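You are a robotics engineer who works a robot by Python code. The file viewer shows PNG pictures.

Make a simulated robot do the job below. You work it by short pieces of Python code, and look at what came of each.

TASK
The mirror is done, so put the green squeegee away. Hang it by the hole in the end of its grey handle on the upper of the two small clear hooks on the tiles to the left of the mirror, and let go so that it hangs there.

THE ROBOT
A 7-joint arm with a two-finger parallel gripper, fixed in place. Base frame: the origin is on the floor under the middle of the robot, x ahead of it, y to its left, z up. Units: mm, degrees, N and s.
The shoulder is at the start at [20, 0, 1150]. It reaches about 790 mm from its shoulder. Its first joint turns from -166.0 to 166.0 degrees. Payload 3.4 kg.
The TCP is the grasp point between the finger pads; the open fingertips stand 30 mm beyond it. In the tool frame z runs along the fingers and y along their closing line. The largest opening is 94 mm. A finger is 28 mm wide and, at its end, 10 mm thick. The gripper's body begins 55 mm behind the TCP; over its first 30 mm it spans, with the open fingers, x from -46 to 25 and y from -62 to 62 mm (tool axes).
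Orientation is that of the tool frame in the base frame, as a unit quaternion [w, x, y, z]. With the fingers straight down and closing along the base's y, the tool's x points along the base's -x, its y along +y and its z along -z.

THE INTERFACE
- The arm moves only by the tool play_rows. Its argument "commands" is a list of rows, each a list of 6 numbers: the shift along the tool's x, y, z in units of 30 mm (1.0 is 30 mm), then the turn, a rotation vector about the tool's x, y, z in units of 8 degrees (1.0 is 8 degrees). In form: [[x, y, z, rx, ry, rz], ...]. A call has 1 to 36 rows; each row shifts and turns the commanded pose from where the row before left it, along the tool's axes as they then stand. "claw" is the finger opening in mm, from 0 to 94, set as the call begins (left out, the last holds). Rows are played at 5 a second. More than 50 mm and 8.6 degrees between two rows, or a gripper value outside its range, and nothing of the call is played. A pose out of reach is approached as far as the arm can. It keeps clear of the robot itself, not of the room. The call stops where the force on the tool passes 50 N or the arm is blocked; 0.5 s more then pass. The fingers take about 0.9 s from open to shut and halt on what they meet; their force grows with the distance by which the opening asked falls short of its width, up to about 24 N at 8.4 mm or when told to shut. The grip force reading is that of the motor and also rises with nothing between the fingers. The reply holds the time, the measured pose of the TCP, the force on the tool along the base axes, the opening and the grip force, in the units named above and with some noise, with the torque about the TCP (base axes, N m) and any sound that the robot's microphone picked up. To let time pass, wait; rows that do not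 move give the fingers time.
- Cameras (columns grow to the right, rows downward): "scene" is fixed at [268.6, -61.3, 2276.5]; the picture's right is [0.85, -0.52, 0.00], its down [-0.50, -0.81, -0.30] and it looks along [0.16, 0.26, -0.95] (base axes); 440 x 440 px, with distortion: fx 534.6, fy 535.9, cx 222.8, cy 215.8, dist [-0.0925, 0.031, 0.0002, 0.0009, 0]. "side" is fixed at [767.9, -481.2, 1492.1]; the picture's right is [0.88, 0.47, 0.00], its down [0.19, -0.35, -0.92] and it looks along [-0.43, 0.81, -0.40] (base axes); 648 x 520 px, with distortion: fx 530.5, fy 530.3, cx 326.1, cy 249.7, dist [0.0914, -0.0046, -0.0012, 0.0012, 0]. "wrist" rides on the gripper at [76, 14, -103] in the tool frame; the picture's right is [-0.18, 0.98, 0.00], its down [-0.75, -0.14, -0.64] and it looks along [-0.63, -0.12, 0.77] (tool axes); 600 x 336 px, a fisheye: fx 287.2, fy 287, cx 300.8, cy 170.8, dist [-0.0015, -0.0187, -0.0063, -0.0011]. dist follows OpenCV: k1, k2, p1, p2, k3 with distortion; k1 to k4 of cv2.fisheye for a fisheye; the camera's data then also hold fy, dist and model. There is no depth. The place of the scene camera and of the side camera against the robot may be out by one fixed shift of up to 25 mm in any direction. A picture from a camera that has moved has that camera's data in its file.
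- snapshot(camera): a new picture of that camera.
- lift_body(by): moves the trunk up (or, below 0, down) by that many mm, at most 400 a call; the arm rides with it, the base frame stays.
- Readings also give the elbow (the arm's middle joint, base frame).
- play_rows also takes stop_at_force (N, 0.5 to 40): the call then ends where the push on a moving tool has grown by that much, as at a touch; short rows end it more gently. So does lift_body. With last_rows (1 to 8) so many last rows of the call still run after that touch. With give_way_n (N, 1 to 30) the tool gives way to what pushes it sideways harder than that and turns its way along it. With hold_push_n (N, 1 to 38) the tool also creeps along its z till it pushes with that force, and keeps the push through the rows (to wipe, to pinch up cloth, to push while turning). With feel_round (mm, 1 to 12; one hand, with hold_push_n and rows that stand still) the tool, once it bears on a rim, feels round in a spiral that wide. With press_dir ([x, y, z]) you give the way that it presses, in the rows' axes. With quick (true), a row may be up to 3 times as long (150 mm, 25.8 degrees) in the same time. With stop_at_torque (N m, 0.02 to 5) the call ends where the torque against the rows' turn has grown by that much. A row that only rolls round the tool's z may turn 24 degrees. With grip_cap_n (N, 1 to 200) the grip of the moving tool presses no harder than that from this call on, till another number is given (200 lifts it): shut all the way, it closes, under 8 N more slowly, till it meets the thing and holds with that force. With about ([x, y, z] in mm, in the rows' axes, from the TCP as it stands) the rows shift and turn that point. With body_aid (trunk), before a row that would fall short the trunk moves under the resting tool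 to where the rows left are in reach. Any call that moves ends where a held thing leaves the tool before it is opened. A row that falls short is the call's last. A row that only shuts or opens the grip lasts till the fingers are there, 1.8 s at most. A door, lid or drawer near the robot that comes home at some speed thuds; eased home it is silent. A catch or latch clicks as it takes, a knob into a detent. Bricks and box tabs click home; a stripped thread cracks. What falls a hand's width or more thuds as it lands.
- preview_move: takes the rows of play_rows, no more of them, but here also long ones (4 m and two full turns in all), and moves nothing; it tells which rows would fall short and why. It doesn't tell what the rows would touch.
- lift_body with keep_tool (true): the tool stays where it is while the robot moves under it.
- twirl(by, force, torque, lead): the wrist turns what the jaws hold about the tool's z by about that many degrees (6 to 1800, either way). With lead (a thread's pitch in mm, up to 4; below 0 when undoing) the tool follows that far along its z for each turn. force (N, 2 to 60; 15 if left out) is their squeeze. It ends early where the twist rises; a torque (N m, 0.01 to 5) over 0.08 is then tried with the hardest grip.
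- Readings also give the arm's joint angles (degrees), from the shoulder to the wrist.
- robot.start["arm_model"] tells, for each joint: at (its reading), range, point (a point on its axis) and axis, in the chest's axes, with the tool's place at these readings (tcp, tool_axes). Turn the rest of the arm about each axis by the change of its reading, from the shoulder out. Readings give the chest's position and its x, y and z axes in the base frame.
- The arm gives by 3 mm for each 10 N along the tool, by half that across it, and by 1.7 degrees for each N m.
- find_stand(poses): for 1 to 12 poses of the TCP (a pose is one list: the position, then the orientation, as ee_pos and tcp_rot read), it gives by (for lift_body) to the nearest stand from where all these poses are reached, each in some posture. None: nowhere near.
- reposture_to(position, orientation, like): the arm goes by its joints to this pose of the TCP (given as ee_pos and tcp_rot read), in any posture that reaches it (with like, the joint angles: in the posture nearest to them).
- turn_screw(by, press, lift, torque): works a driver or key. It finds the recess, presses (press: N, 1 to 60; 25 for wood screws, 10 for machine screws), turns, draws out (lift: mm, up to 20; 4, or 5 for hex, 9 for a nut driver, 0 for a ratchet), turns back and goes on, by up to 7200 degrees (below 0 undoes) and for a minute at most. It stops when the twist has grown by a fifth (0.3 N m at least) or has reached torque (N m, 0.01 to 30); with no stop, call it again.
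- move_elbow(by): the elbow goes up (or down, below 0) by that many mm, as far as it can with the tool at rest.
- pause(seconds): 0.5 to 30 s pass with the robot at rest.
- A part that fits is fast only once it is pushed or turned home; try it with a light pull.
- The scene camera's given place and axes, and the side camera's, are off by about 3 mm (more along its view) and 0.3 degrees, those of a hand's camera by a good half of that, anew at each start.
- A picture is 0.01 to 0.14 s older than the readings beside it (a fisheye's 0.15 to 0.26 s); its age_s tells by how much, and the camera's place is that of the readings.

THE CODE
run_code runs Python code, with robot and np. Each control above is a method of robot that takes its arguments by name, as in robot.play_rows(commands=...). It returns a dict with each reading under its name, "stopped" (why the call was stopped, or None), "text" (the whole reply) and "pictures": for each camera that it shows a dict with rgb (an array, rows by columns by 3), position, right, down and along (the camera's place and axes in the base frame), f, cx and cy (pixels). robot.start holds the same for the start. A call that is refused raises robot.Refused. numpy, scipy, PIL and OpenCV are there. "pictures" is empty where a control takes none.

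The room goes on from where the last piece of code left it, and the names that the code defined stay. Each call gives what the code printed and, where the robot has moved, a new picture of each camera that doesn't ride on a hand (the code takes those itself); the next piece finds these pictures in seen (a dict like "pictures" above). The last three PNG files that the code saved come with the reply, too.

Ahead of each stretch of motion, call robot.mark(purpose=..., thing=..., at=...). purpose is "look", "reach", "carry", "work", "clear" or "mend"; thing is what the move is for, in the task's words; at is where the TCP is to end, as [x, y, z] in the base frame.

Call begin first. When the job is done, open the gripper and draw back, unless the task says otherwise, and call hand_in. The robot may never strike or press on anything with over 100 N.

Request:
begin()

```text
The code runs in /workdir/runs/start0.
t: 0.0
ee_pos: [309.0, 86.9, 1349.9]
tcp_rot: [-0.001, 0.001, 1.0, 0.0]
wrist_force: [-0.3, 0.6, -0.5]
wrist_torque: [0.0, -0.01, 0.01]
finger_gap: 93.9
grip_force: 0.0
joint angles: [-5.9, 3.9, 10.9, 74.2, -3.1, 102.0, 19.8]
elbow: [75.2, 11.8, 1469.2]
trunk travel left (down, up): [-269.0, 116.0]
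chest position: [1.8, 0.4, 1148.5]
chest axes: [[1.0, 0.0004, -0.0009], [-0.0004, 1.0, -0.001], [0.0009, 0.001, 1.0]]
at 0 s; pictures: scene, side
```

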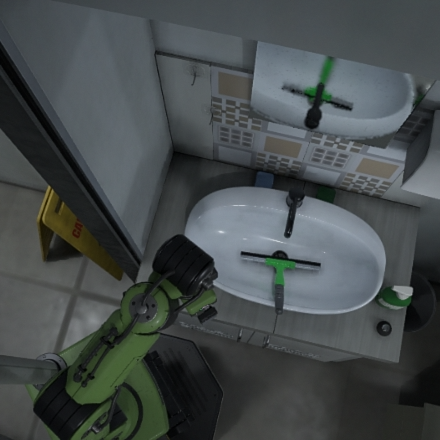

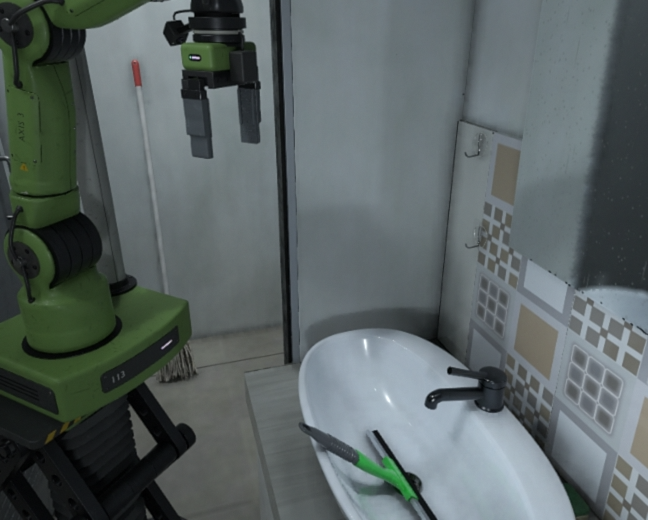

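```python
import cv2, json
from PIL import Image
print(robot.start.keys())
print(robot.start['arm_model'])
for k,v in robot.start['pictures'].items():
    print(k,{a:b for a,b in v.items() if a!='rgb'})
def save(img,name,box=None,s=1):
    if box: img=img[box[1]:box[3],box[0]:box[2]]
    img=cv2.resize(img,None,fx=s,fy=s,interpolation=cv2.INTER_CUBIC)
    Image.fromarray(img).save(name)
P0=robot.start['pictures']
save(P0['scene']['rgb'],'scene.png',s=2.5)
save(P0['side']['rgb'],'side.png',s=2)
w=robot.snapshot(camera='wrist')
print(w['text'])
W0=w['pictures']['wrist']
print({a:b for a,b in W0.items() if a!='rgb'})
save(W0['rgb'],'wrist.png',s=2)
```

```text
dict_keys(['stopped', 'text', 't', 'ee_pos', 'tcp_rot', 'wrist_force', 'wrist_torque', 'finger_gap', 'grip_force', 'joint angles', 'elbow', 'trunk travel left (down, up)', 'chest position', 'chest axes', 'pictures', 'arm_model'])
{'at': [-5.92, 3.9, 10.95, 74.24, -3.08, 101.96, 19.84], 'range': [[-164.0, 164.0], [-84.0, 118.0], [-147.0, 147.0], [2.0, 147.0], [-84.0, 84.0], [-115.0, 115.0], [-172.0, 172.0]], 'point': [[19.1, -0.9, -153.5], [19.0, -1.1, 0.8], [25.4, -0.5, 97.1], [73.4, 10.8, 319.7], [240.3, 60.3, 391.9], [306.3, 84.1, 406.9], [306.3, 84.3, 336.9]], 'axis': [[0.0009, 0.001, -1.0], [-0.1031, 0.9947, 0.0009], [0.0668, 0.0061, 0.9978], [-0.2897, 0.957, 0.0136], [0.195, 0.0729, -0.9781], [-0.3396, 0.9406, 0.0024], [0.0002, 0.0026, -1.0]], 'slides': [False, False, False, False, False, False, False], 'tcp': [306.3, 84.7, 201.9], 'tool_axes': [[-1.0, -0.0001, -0.0002], [-0.0001, 1.0, 0.0026], [0.0002, 0.0026, -1.0]]}
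scene {'position': array([ 268.6,  -61.3, 2276.5]), 'right': array([ 0.8541, -0.5201,  0.    ]), 'down': array([-0.4959, -0.8144, -0.3014]), 'along': array([ 0.1567,  0.2574, -0.9535]), 'f': 534.6, 'cx': 222.8, 'cy': 215.8, 'fy': 535.9, 'dist': array([-0.0925,  0.031 ,  0.0002,  0.0009,  0.    ]), 'model': 'radial', 'age_s': 0.05}
wrist {'position': array([ 232.7,  102.6, 1452.2]), 'right': array([ 1.830e-01,  9.831e-01, -6.000e-04]), 'down': array([ 0.755 , -0.1401,  0.6406]), 'along': array([ 0.6296, -0.1177, -0.7679]), 'f': 287.2, 'cx': 300.8, 'cy': 170.8, 'fy': 287.0, 'dist': array([-0.0015, -0.0187, -0.0063, -0.0011]), 'model': 'fisheye', 'age_s': 0.179}
side {'position': array([ 767.9, -481.2, 1492.1]), 'right': array([0.8808, 0.4735, 0.    ]), 'down': array([ 0.1884, -0.3505, -0.9174]), 'along': array([-0.4344,  0.8081, -0.3979]), 'f': 530.5, 'cx': 326.1, 'cy': 249.7, 'fy': 530.3, 'dist': array([ 0.0914, -0.0046, -0.0012,  0.0012,  0.    ]), 'model': 'radial', 'age_s': 0.028}
taken
{'position': array([ 232.7,  102.6, 1452.2]), 'right': array([ 1.830e-01,  9.831e-01, -6.000e-04]), 'down': array([ 0.755 , -0.1401,  0.6406]), 'along': array([ 0.6296, -0.1177, -0.7679]), 'f': 287.2, 'cx': 300.8, 'cy': 170.8, 'fy': 287.0, 'dist': array([-0.0015, -0.0187, -0.0063, -0.0011]), 'model': 'fisheye', 'age_s': 0.179}
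at 0 s; pictures: scene.png, side.png, wrist.png
```

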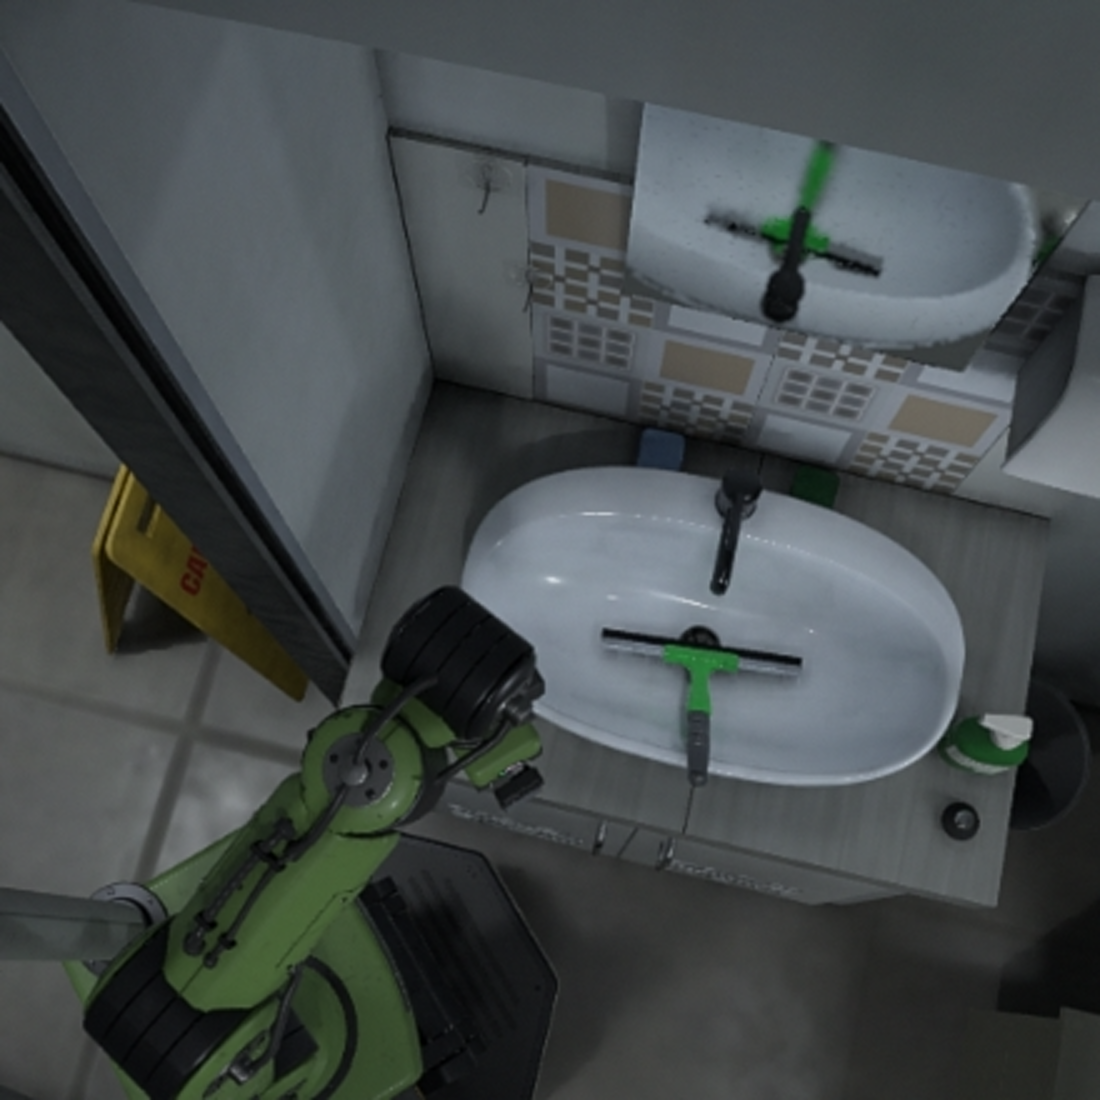

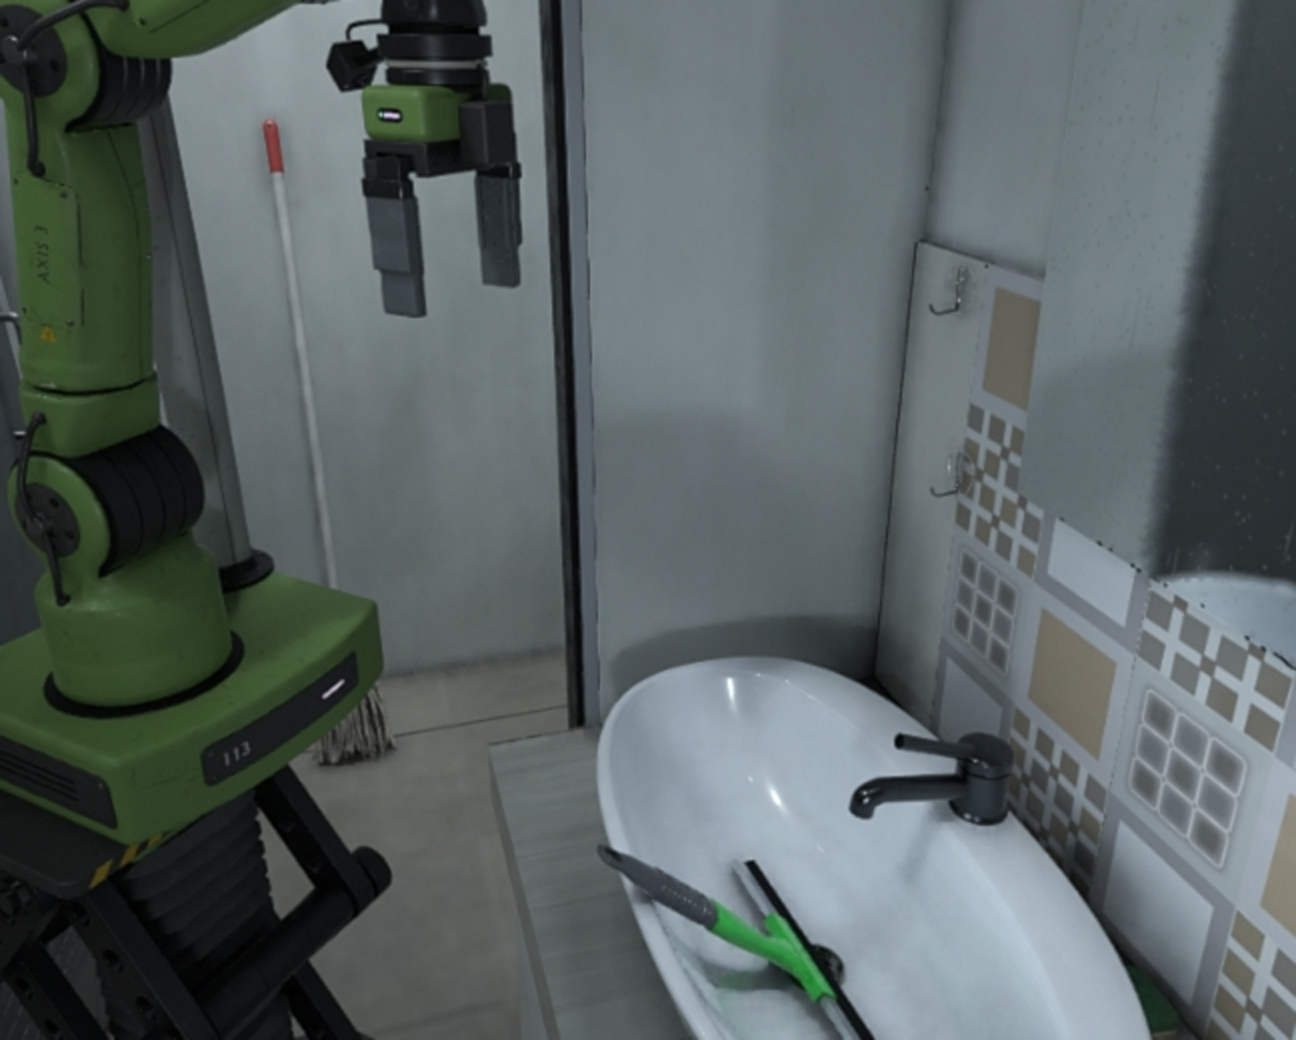

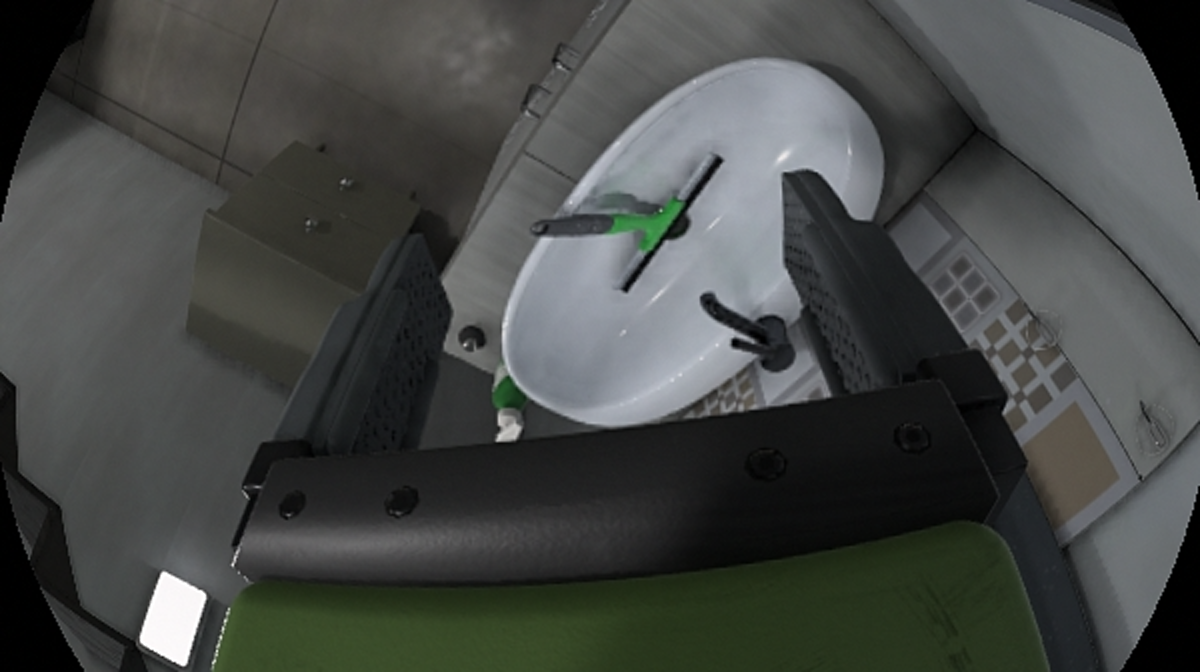

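```python
from scipy.spatial.transform import Rotation as Rot
from scipy.optimize import least_squares
def snap(cam,n=6):
    ims=[];c=None
    for i in range(n):
        c=robot.snapshot(camera=cam)['pictures'][cam]; ims.append(c['rgb'].astype(float))
    c=dict(c); c['rgbf']=np.mean(ims,0); c['rgb']=np.clip(c['rgbf']+.5,0,255).astype(np.uint8); return c
def Kof(c): return np.array([[c['f'],0,c['cx']],[0,c['fy'],c['cy']],[0,0,1.]])
def Rof(c):
    M=np.array([c['right'],c['down'],c['along']]).T
    u,s,vt=np.linalg.svd(M); return u@vt
def ray(c,uv):
    p=np.array(uv,float).reshape(1,1,2)
    if c['model']=='fisheye': q=cv2.fisheye.undistortPoints(p,Kof(c),np.array(c['dist'],float))
    else: q=cv2.undistortPointsIter(p,Kof(c),np.array(c['dist'],float),None,None,(3,100,1e-9))
    d=Rof(c)@np.array([q[0,0,0],q[0,0,1],1]); return np.array(c['position'],float),d/np.linalg.norm(d)
def proj(c,X):
    X=np.atleast_2d(np.array(X,float)); Y=(X-c['position'])@Rof(c)
    if c['model']=='fisheye':
        r=np.hypot(Y[:,0],Y[:,1]); th=np.arctan2(r,Y[:,2]); k=c['dist']
        td=th*(1+k[0]*th**2+k[1]*th**4+k[2]*th**6+k[3]*th**8)
        o=np.c_[c['f']*td*Y[:,0]/r+c['cx'],c['fy']*td*Y[:,1]/r+c['cy']]
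    else: o=cv2.projectPoints(Y.reshape(-1,1,3),np.zeros(3),np.zeros(3),Kof(c),np.array(c['dist'],float))[0].reshape(-1,2)
    return o[0] if len(o)==1 else o
def tri(obs):
    A=np.zeros((3,3));b=np.zeros(3);rs=[ray(c,uv) for c,uv in obs]
    for o,d in rs:
        M=np.eye(3)-np.outer(d,d);A+=M;b+=M@o
    X=np.linalg.solve(A,b)
    return X,[float(np.linalg.norm(np.cross(X-o,d))) for o,d in rs]
def zoom(c,name,box,s=8,gain=None,pts=None,step=10):
    img=c.get('rgbf',c['rgb']).astype(float)[box[1]:box[3],box[0]:box[2]]
    if gain is not None:
        lo,hi=np.percentile(img,[0.1,99.9]); img=np.clip((img-lo)/(hi-lo),0,1)**gain*255
    img=cv2.resize(img,None,fx=s,fy=s,interpolation=cv2.INTER_CUBIC); img=np.ascontiguousarray(np.clip(img,0,255).astype(np.uint8))
    for x in range((box[0]//step+1)*step,box[2],step):
        X=int((x-box[0]+.5)*s); cv2.line(img,(X,0),(X,8),(255,255,0),1); cv2.putText(img,str(x),(X-12,20),0,0.4,(255,255,0),1)
    for y in range((box[1]//step+1)*step,box[3],step):
        Y=int((y-box[1]+.5)*s); cv2.line(img,(0,Y),(8,Y),(255,255,0),1); cv2.putText(img,str(y),(10,Y+4),0,0.4,(255,255,0),1)
    if pts is not None:
        for p in np.atleast_2d(pts):
            cv2.circle(img,(int((p[0]-box[0]+.5)*s),int((p[1]-box[1]+.5)*s)),2,(255,0,0),-1)
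    if name: Image.fromarray(img).save(name)
    return img
np.set_printoptions(precision=2,suppress=True)
SC=snap('scene',12);SD=snap('side',12);W0=snap('wrist',12)
zoom(SC,'a.png',(230,235,330,325),10,0.8)
zoom(SD,'b.png',(290,410,450,520),7,0.8)
zoom(W0,'c.png',(255,65,375,155),9,0.8)
```

```text
at 0 s; pictures: a.png, b.png, c.png
```

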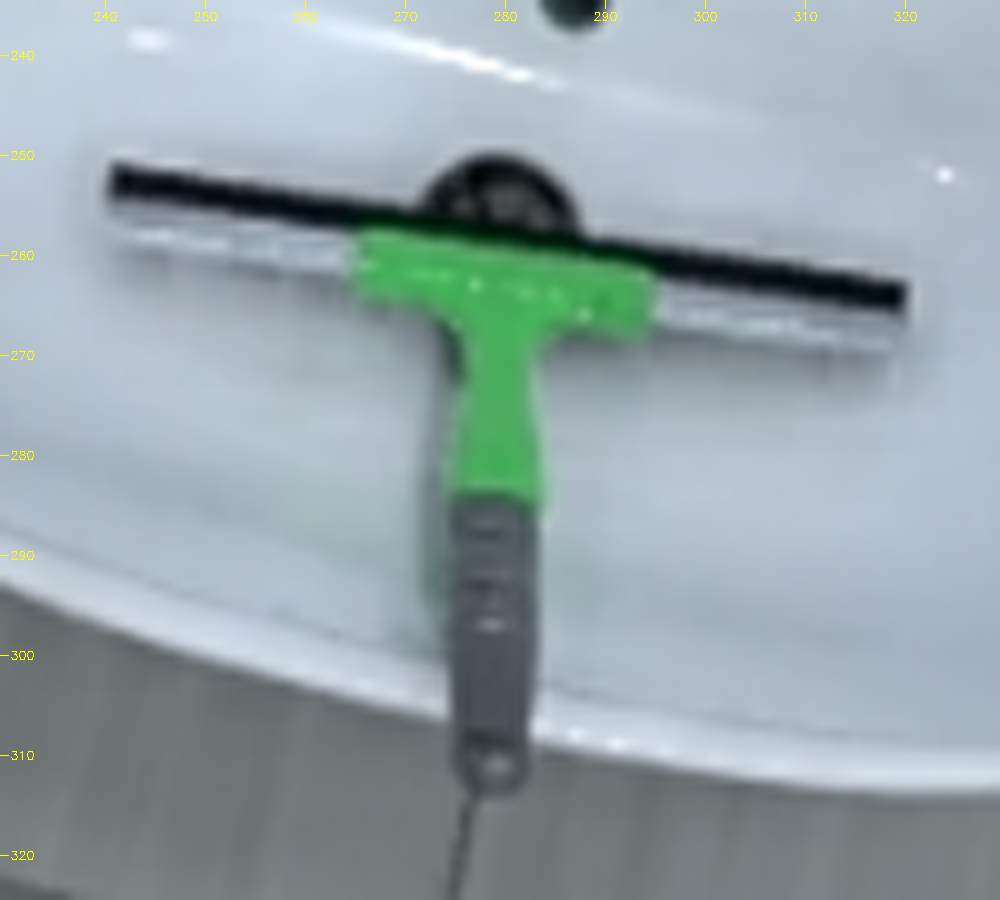

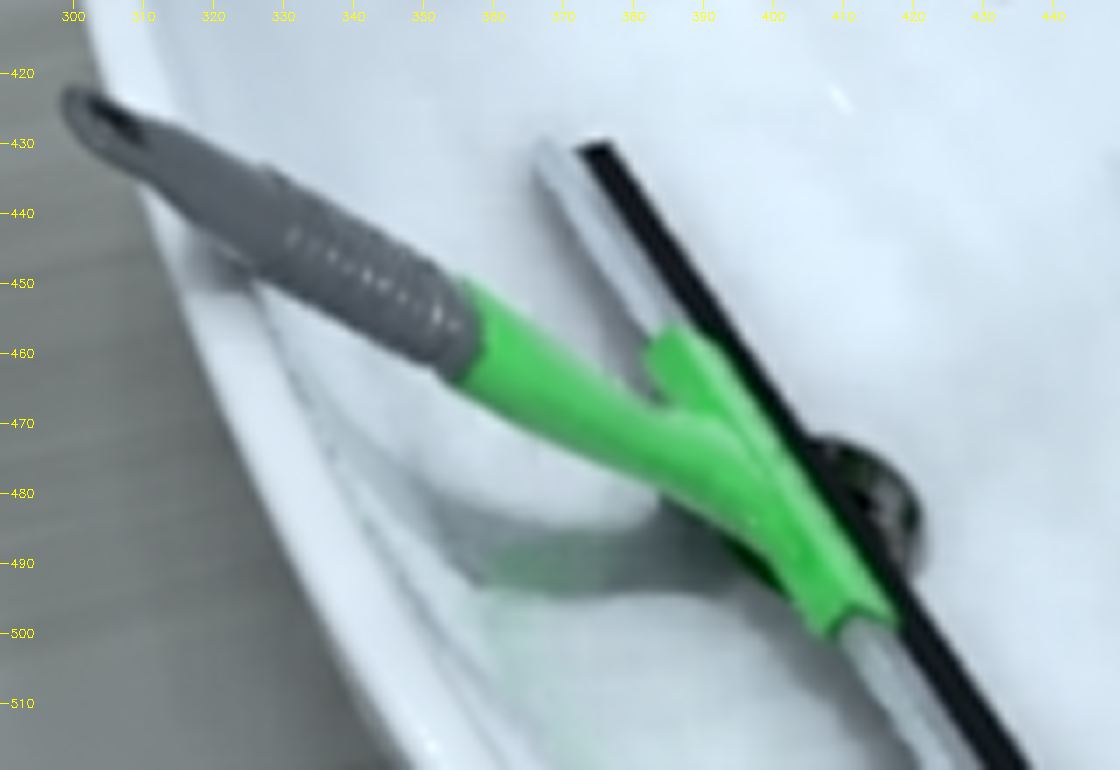

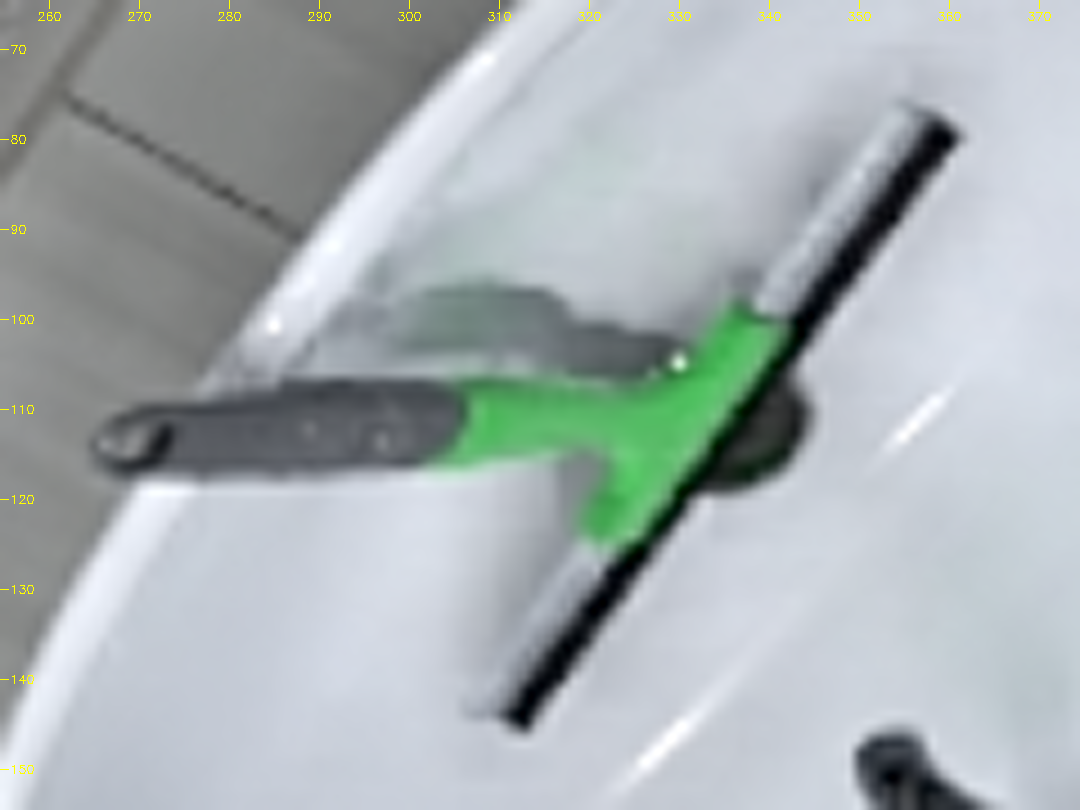

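```python
zoom(SC,'a.png',(175,55,235,135),12,1)
zoom(SD,'b.png',(450,120,510,260),8,1)
zoom(W0,'c.png',(500,140,600,240),10,1)
```

```text
at 0 s; pictures: a.png, b.png, c.png
```

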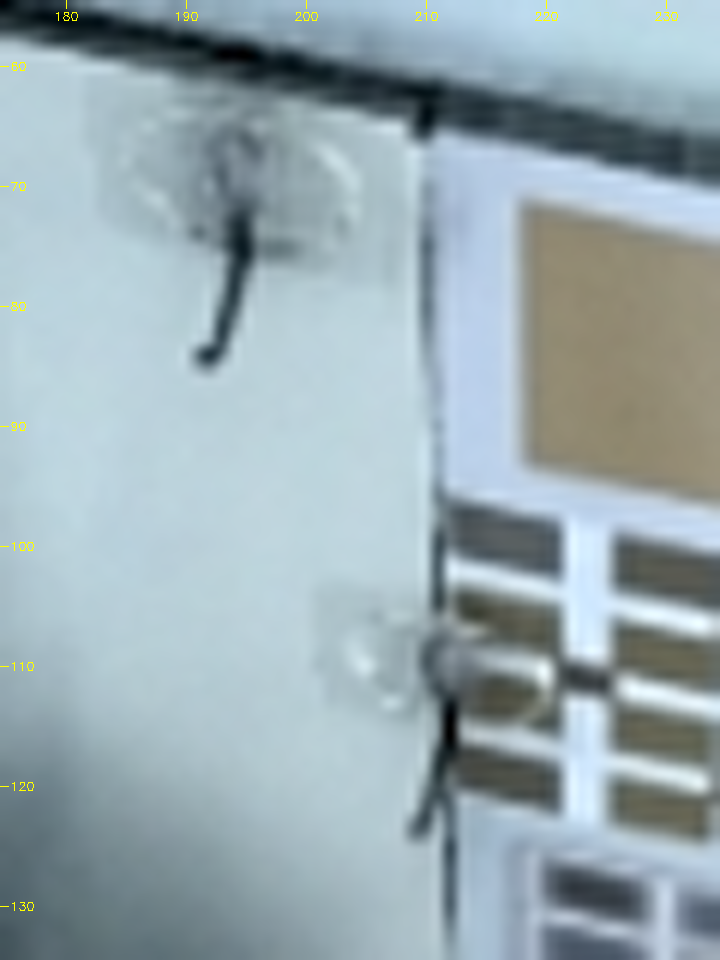

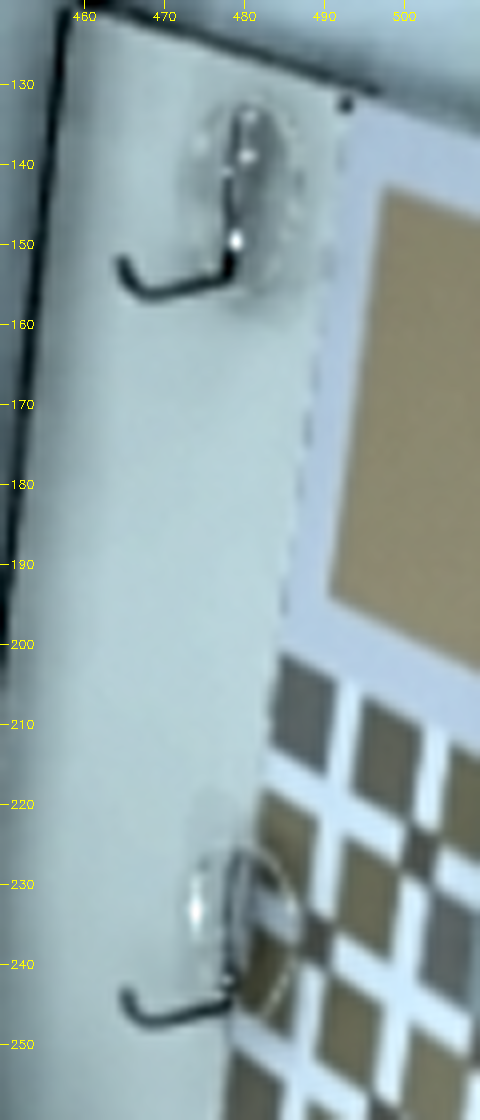

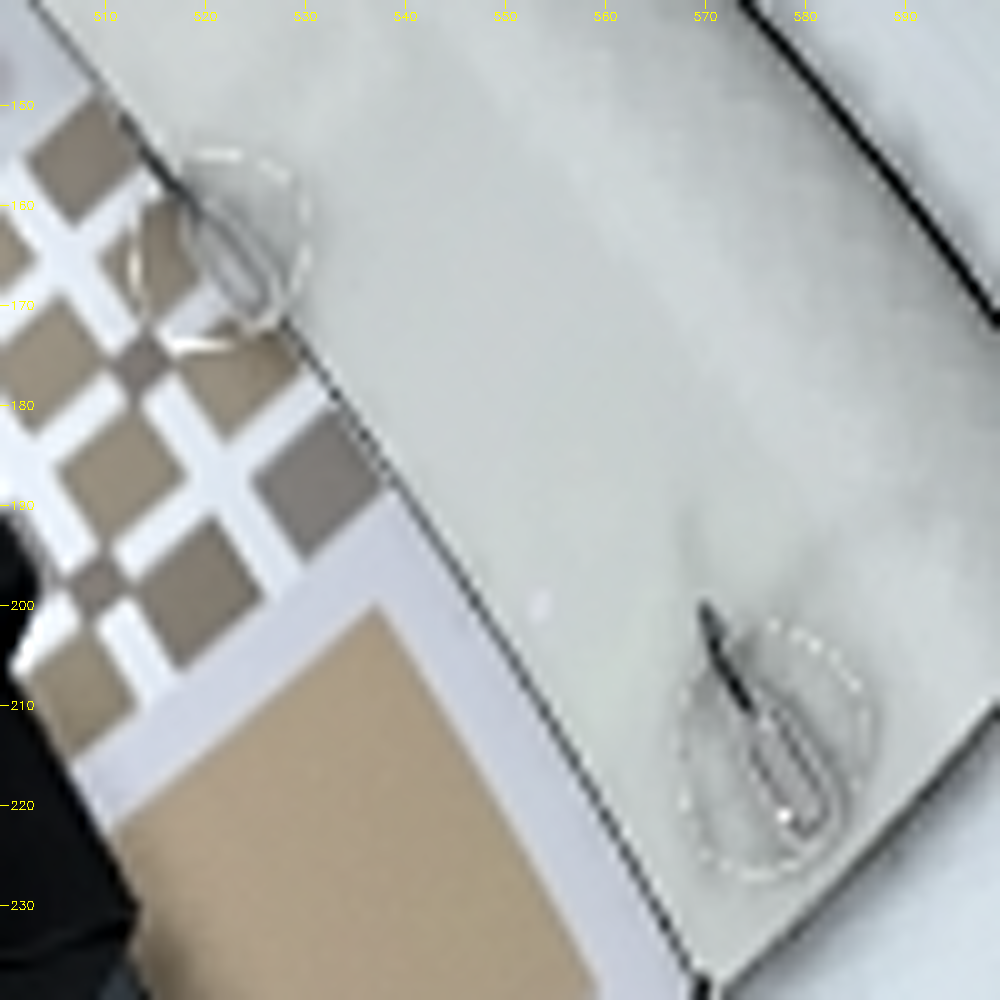

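```python
F={
'hole':{'SC':(279,311),'SD':(304.5,425.5),'W0':(269.5,113.3)},
'bladeL':{'SC':(240.6,250.5),'SD':(376.5,429.7),'W0':(361.5,79.3)},
'bladeR':{'SC':(320.3,262.7),'W0':(312.7,146)},
'junction':{'SC':(279,283.7),'SD':(357.5,453),'W0':(306.3,111.5)},
'tanTL':{'SC':(217.8,71),'SD':(497.3,142.3)},
'tanBL':{'SC':(218,93.2),'SD':(490.5,194.2),'W0':(537,200)},
'tiletop':{'SC':(209.8,65),'SD':(492.7,132.5),'W0':(569.5,237.5)},
'hooktip':{'SC':(191.2,84),'SD':(464.6,152)},
'hookroot':{'SC':(194.6,75.5),'SD':(478,154),'W0':(569.8,200)},
'hook2tip':{'SC':(209,124),'SD':(465.3,243.3)},
'hook2root':{'SC':(212,116),'SD':(478,245)},
'ctr':{'SC':(223.3,111),'SD':(488.8,237),'W0':(513.6,176)},
}
C={'SC':SC,'SD':SD,'W0':W0}
for k,o in F.items():
    print(k)
    ks=list(o)
    for i in range(len(ks)):
        for j in range(i):
            X,e=tri([(C[ks[i]],o[ks[i]]),(C[ks[j]],o[ks[j]])]); print('  ',ks[i],ks[j],X,np.round(e[0],1))
zoom(SC,'a.png',(145,40,305,190),7,0.9)
zoom(SD,'b.png',(430,190,648,440),5,0.9)
zoom(W0,'c.png',(400,50,600,280),5,0.9)
```

```text
hole
   SD SC [471.07  11.52 981.74] 1.4
   W0 SC [465.78   7.01 999.94] 5.6
   W0 SD [471.25   2.14 987.19] 3.4
bladeL
   SD SC [495.69 217.57 821.97] 2.0
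   W0 SC [491.44 203.62 847.99] 10.1
   W0 SD [497.66 198.17 835.26] 3.9
bladeR
   W0 SC [658.22  62.93 845.84] 8.9
junction
   SD SC [522.2   75.49 902.63] 1.1
   W0 SC [516.29  67.97 920.8 ] 7.1
   W0 SD [521.97  63.71 909.85] 4.4
tanTL
   SD SC [ 588.44  485.69 1290.6 ] 0.9
tanBL
   SD SC [ 588.91  487.29 1196.04] 1.1
   W0 SC [ 598.64  486.64 1183.55] 8.8
   W0 SD [ 590.12  465.85 1197.33] 4.8
tiletop
   SD SC [ 576.48  499.06 1304.42] 1.6
   W0 SC [ 587.47  501.32 1290.55] 8.0
   W0 SD [ 577.64  479.03 1301.87] 5.7
hooktip
   SD SC [ 530.57  502.09 1264.54] 1.3
hookroot
   SD SC [ 550.13  520.49 1258.61] 0.3
   W0 SC [ 563.21  530.55 1231.01] 7.6
   W0 SD [ 550.54  501.97 1252.78] 10.1
hook2tip
   SD SC [ 556.09  476.33 1096.15] 0.2
hook2root
   SD SC [ 575.81  494.65 1089.56] 0.2
ctr
   SD SC [ 597.85  478.6  1116.65] 1.3
   W0 SC [ 607.78  477.63 1102.71] 9.1
   W0 SD [ 598.47  456.43 1119.98] 4.8
at 0 s; pictures: a.png, b.png, c.png
```

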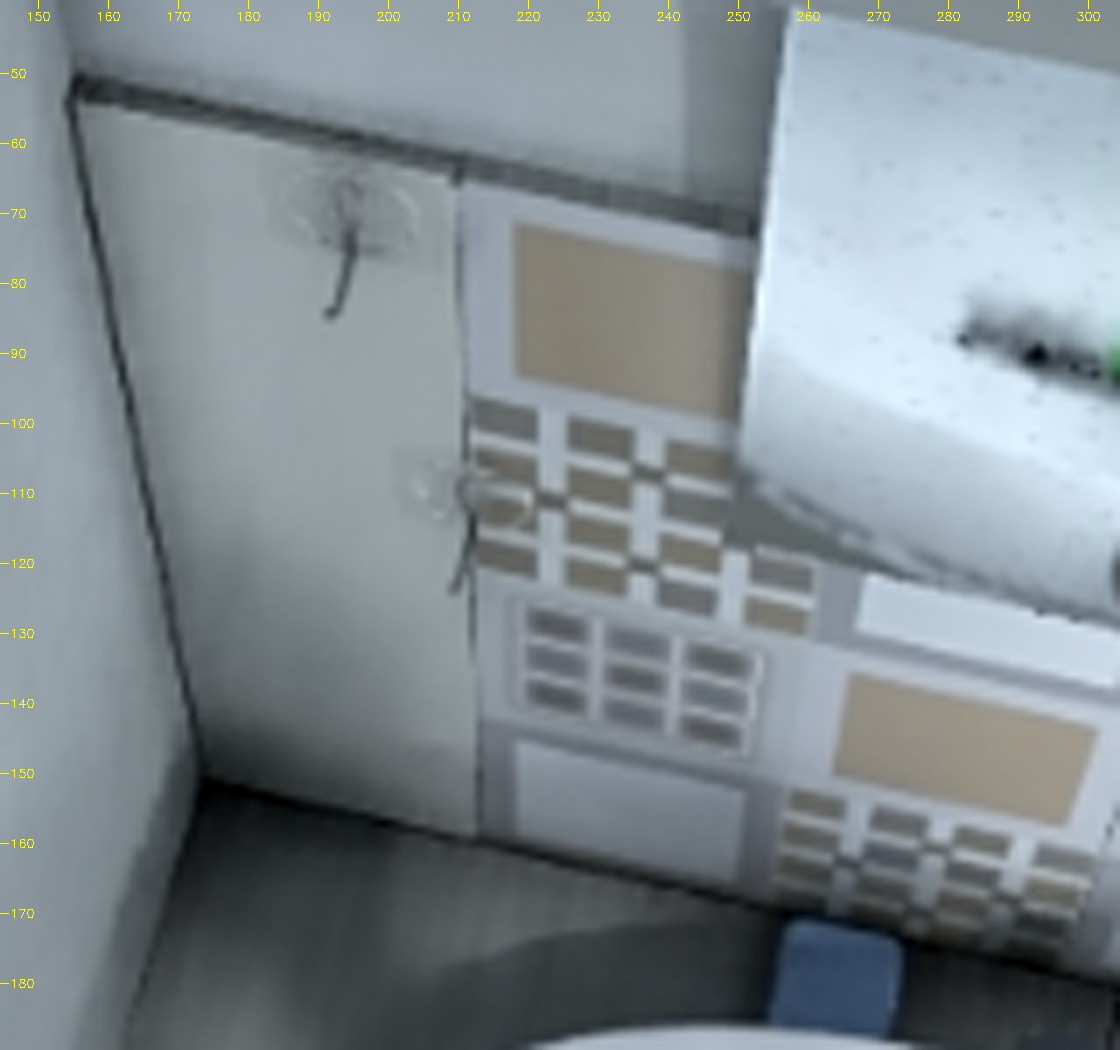

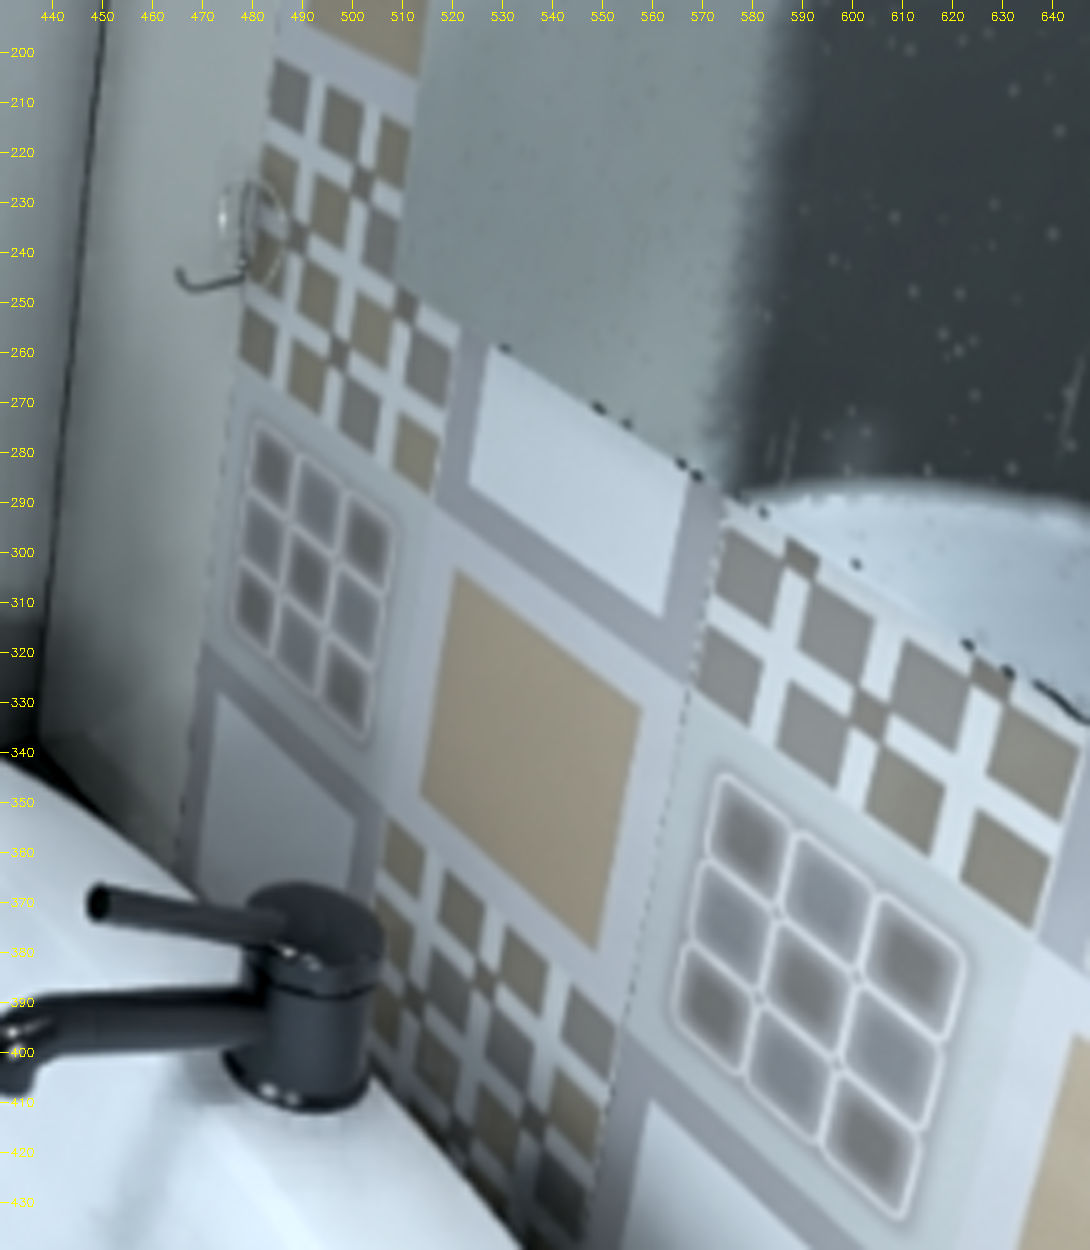

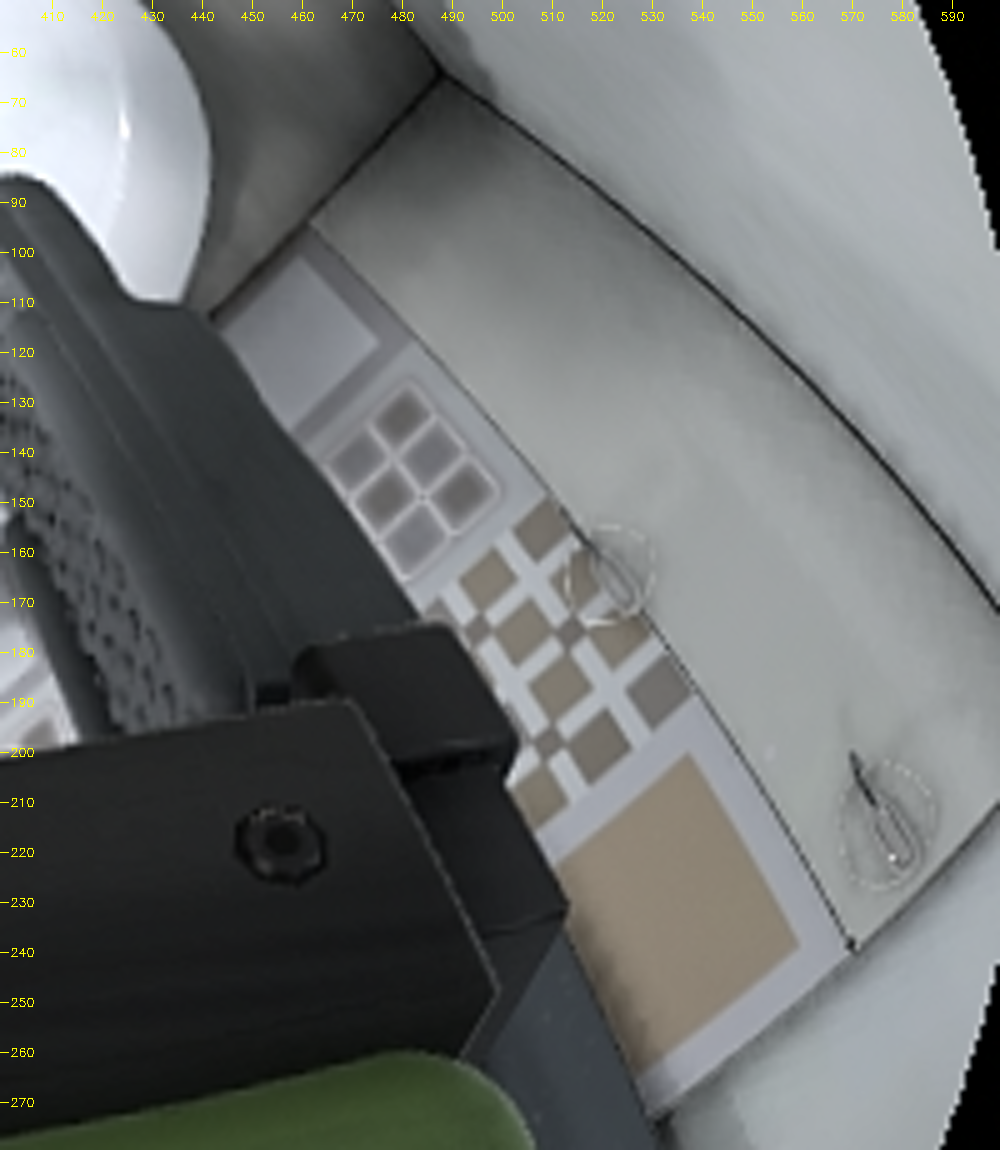

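```python
F['tanTL']['W0']=(559,238.3)
F['tan2TL']={'SC':(265.8,135.5),'SD':(520.5,303)}
F['tan2TR']={'SC':(301.5,143.5),'SD':(557.7,331.5)}
F['tan2BR']={'SC':(296.8,157.7),'SD':(548.7,380)}
F['tan2BL']={'SC':(263.5,150),'SD':(513.3,348.3)}
F['cornerB']={'SC':(173.3,151),'W0':(487.7,64.3)}
F['cornerT']={'SC':(154.7,53.8),'SD':(458,120.5)}
F['c2']={'SC':(237,107),'SD':(501.8,225.5),'W0':(509.4,198.3)}
F['c3']={'SC':(236.2,120.2),'SD':(497.3,260),'W0':(495,175.3)}
F['g9']={'SC':(235.3,136.4),'SD':(491.2,304.7),'W0':(476.4,149.7)}
F['g9a']={'SC':(224.3,128.8),'SD':(483.8,283),'W0':(491.8,148.5)}
F['wTL']={'SC':(217.8,145.3),'SD':(472.8,328.5),'W0':(475.3,118)}
F['hookroot'].pop('W0')
F['junction'].pop('W0')
def Rq(q): return Rot.from_quat([q[1],q[2],q[3],q[0]]).as_matrix()
def qR(R):
    q=Rot.from_matrix(R).as_quat(); return [float(q[3]),float(q[0]),float(q[1]),float(q[2])]
def adj(c,dp,dr,shift=np.zeros(3)):
    c=dict(c);R=Rof(c); c['position']=np.array(c['position'])+R@dp+shift
    R=R@Rot.from_rotvec(np.radians(dr)).as_matrix(); c['right'],c['down'],c['along']=R.T; return c
def bundle(C,F,known=[],px=0.4,verbose=True):
    names=[k for k in F if len(F[k])>1]; ws=[k for k in C if k[0]=='W']
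    X0=np.array([tri([(C[c],uv) for c,uv in F[k].items()])[0] for k in names])
    n0=21+6*len(ws)
    sig=np.r_[[12]*3,[2,2,4],[.2]*3,[2,2,4],[.2]*3,[1.2,1.2,2],[.12]*3,([.3]*3+[.08]*3)*len(ws)]
    def cams(x):
        D={'SC':adj(C['SC'],x[3:6],x[6:9],x[:3]),'SD':adj(C['SD'],x[9:12],x[12:15],x[:3])}
        for i,k in enumerate(ws): D[k]=adj(C[k],x[15:18]+x[21+6*i:24+6*i],x[18:21]+x[24+6*i:27+6*i])
        return D
    idx={c:[i for i,k in enumerate(names) if c in F[k]] for c in C}
    uv={c:np.array([F[names[i]][c] for i in idx[c]]) for c in C}
    def res(x):
        D=cams(x);X=x[n0:].reshape(-1,3);r=[x[:n0]/sig]
        for c in C:
            if idx[c]: r.append(((proj(D[c],X[idx[c]])-uv[c])/px).ravel())
        for c,P,u,s in known: r.append((proj(D[c],P)-u)/s)
        return np.concatenate(r)
    s=least_squares(res,np.r_[np.zeros(n0),X0.ravel()],loss='soft_l1',f_scale=2)
    D=cams(s.x);X=dict(zip(names,s.x[n0:].reshape(-1,3)))
    cov=np.linalg.inv(s.jac.T@s.jac);sd=np.sqrt(np.diag(cov))
    if verbose:
        print(s.x[:n0].reshape(-1,3))
        for i,k in enumerate(names): print(k,X[k],sd[n0+3*i:n0+3*i+3],{c:np.round(proj(D[c],X[k])-u,1).tolist() for c,u in F[k].items()})
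    return D,X,s.x
D,X,xx=bundle(C,F)
p0=np.array(robot.start['ee_pos']);R0=Rq(robot.start['tcp_rot'])
tips=np.array([[x,y,30] for x in(-14,14) for y in (-57,-47,47,57)])@R0.T+p0
zoom(SD,'a.png',(170,90,280,170),10,0.8,pts=proj(D['SD'],tips))
print(proj(D['SD'],tips))
zoom(SC,'b.png',(175,275,235,335),14,0.6,pts=proj(D['SC'],tips))
```

```text
[[  0.19  -8.03 -11.64]
 [ -0.26   0.1    1.44]
 [ -0.17   0.3    0.08]
 [  0.02   0.1   -1.68]
 [  0.09   0.09  -0.04]
 [  0.07   0.05  -0.25]
 [  0.06   0.09  -0.04]
 [  0.     0.    -0.01]
 [  0.03   0.04  -0.02]]
hole [474.08  -1.58 975.4 ] [2.27 2.07 3.23] {'SC': [-0.3, -0.2], 'SD': [-0.0, 0.1], 'W0': [-0.1, 0.2]}
bladeL [499.57 199.97 820.19] [2.49 2.4  4.35] {'SC': [0.2, 0.4], 'SD': [0.1, -0.0], 'W0': [0.3, -0.1]}
bladeR [668.16  55.73 823.86] [3.65 2.38 5.96] {'SC': [0.0, 0.2], 'W0': [0.2, 0.1]}
junction [525.65  60.65 898.77] [2.53 2.39 3.87] {'SC': [0.1, -0.2], 'SD': [-0.1, 0.0]}
tanTL [ 591.14  469.13 1282.4 ] [2.78 3.04 2.36] {'SC': [-0.0, 0.0], 'SD': [-0.0, 0.1], 'W0': [0.1, 0.1]}
tanBL [ 591.81  469.87 1189.45] [2.79 3.14 2.66] {'SC': [0.0, -0.0], 'SD': [0.1, -0.3], 'W0': [-0.2, -0.2]}
tiletop [ 579.04  482.8  1295.67] [2.75 3.14 2.35] {'SC': [-0.4, 0.3], 'SD': [0.2, 0.1], 'W0': [0.1, 0.2]}
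hooktip [ 533.68  485.32 1256.68] [2.65 3.26 2.56] {'SC': [-0.1, 0.1], 'SD': [0.1, -0.0]}
hookroot [ 553.31  503.45 1250.99] [2.72 3.38 2.61] {'SC': [0.2, -0.3], 'SD': [-0.3, 0.1]}
hook2tip [ 559.52  458.78 1090.24] [2.72 3.35 3.17] {'SC': [0.2, -0.4], 'SD': [-0.3, 0.1]}
hook2root [ 579.23  476.9  1083.85] [2.82 3.53 3.24] {'SC': [0.3, -0.6], 'SD': [-0.5, 0.1]}
ctr [ 600.7   460.94 1110.74] [2.83 3.18 2.98] {'SC': [-0.1, 0.0], 'SD': [0.2, -0.2], 'W0': [-0.2, -0.1]}
tan2TL [ 680.04  382.04 1031.22] [3.1  3.07 3.33] {'SC': [0.1, -0.1], 'SD': [-0.1, 0.0]}
tan2TR [ 745.59  316.59 1030.43] [3.32 2.86 3.26] {'SC': [0.1, -0.1], 'SD': [-0.1, 0.0]}
tan2BR [746.08 316.9  938.96] [3.39 3.02 3.84] {'SC': [-0.0, 0.0], 'SD': [0.0, -0.0]}
tan2BL [680.53 381.95 939.75] [3.15 3.27 3.92] {'SC': [-0.2, 0.3], 'SD': [0.2, -0.1]}
cornerB [495.13 571.11 790.87] [3.19 5.35 7.82] {'SC': [0.3, 0.1], 'W0': [0.2, -0.2]}
cornerT [ 494.3   566.65 1297.5 ] [2.6  3.74 2.6 ] {'SC': [-0.1, 0.1], 'SD': [0.1, -0.0]}
c2 [ 623.85  437.47 1145.14] [2.88 3.   2.79] {'SC': [-0.1, 0.0], 'SD': [0.1, -0.1], 'W0': [-0.1, -0.0]}
c3 [ 624.29  438.37 1077.52] [2.91 3.09 3.11] {'SC': [-0.1, -0.1], 'SD': [-0.1, 0.1], 'W0': [-0.0, 0.2]}
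g9 [624.93 437.8  985.71] [2.95 3.22 3.61] {'SC': [0.1, 0.1], 'SD': [0.1, -0.1], 'W0': [0.0, -0.1]}
g9a [ 602.91  459.13 1016.34] [2.87 3.29 3.47] {'SC': [-0.2, 0.1], 'SD': [0.0, 0.0], 'W0': [-0.0, 0.1]}
wTL [591.17 471.88 905.15] [2.91 3.57 4.23] {'SC': [0.0, 0.1], 'SD': [0.2, -0.2], 'W0': [-0.1, -0.3]}
[[210.12 157.06]
 [215.2  155.46]
 [257.56 142.06]
 [261.56 140.79]
 [192.92 154.41]
 [198.12 152.88]
 [241.6  139.97]
 [245.71 138.74]]
at 0 s; pictures: a.png, b.png
```

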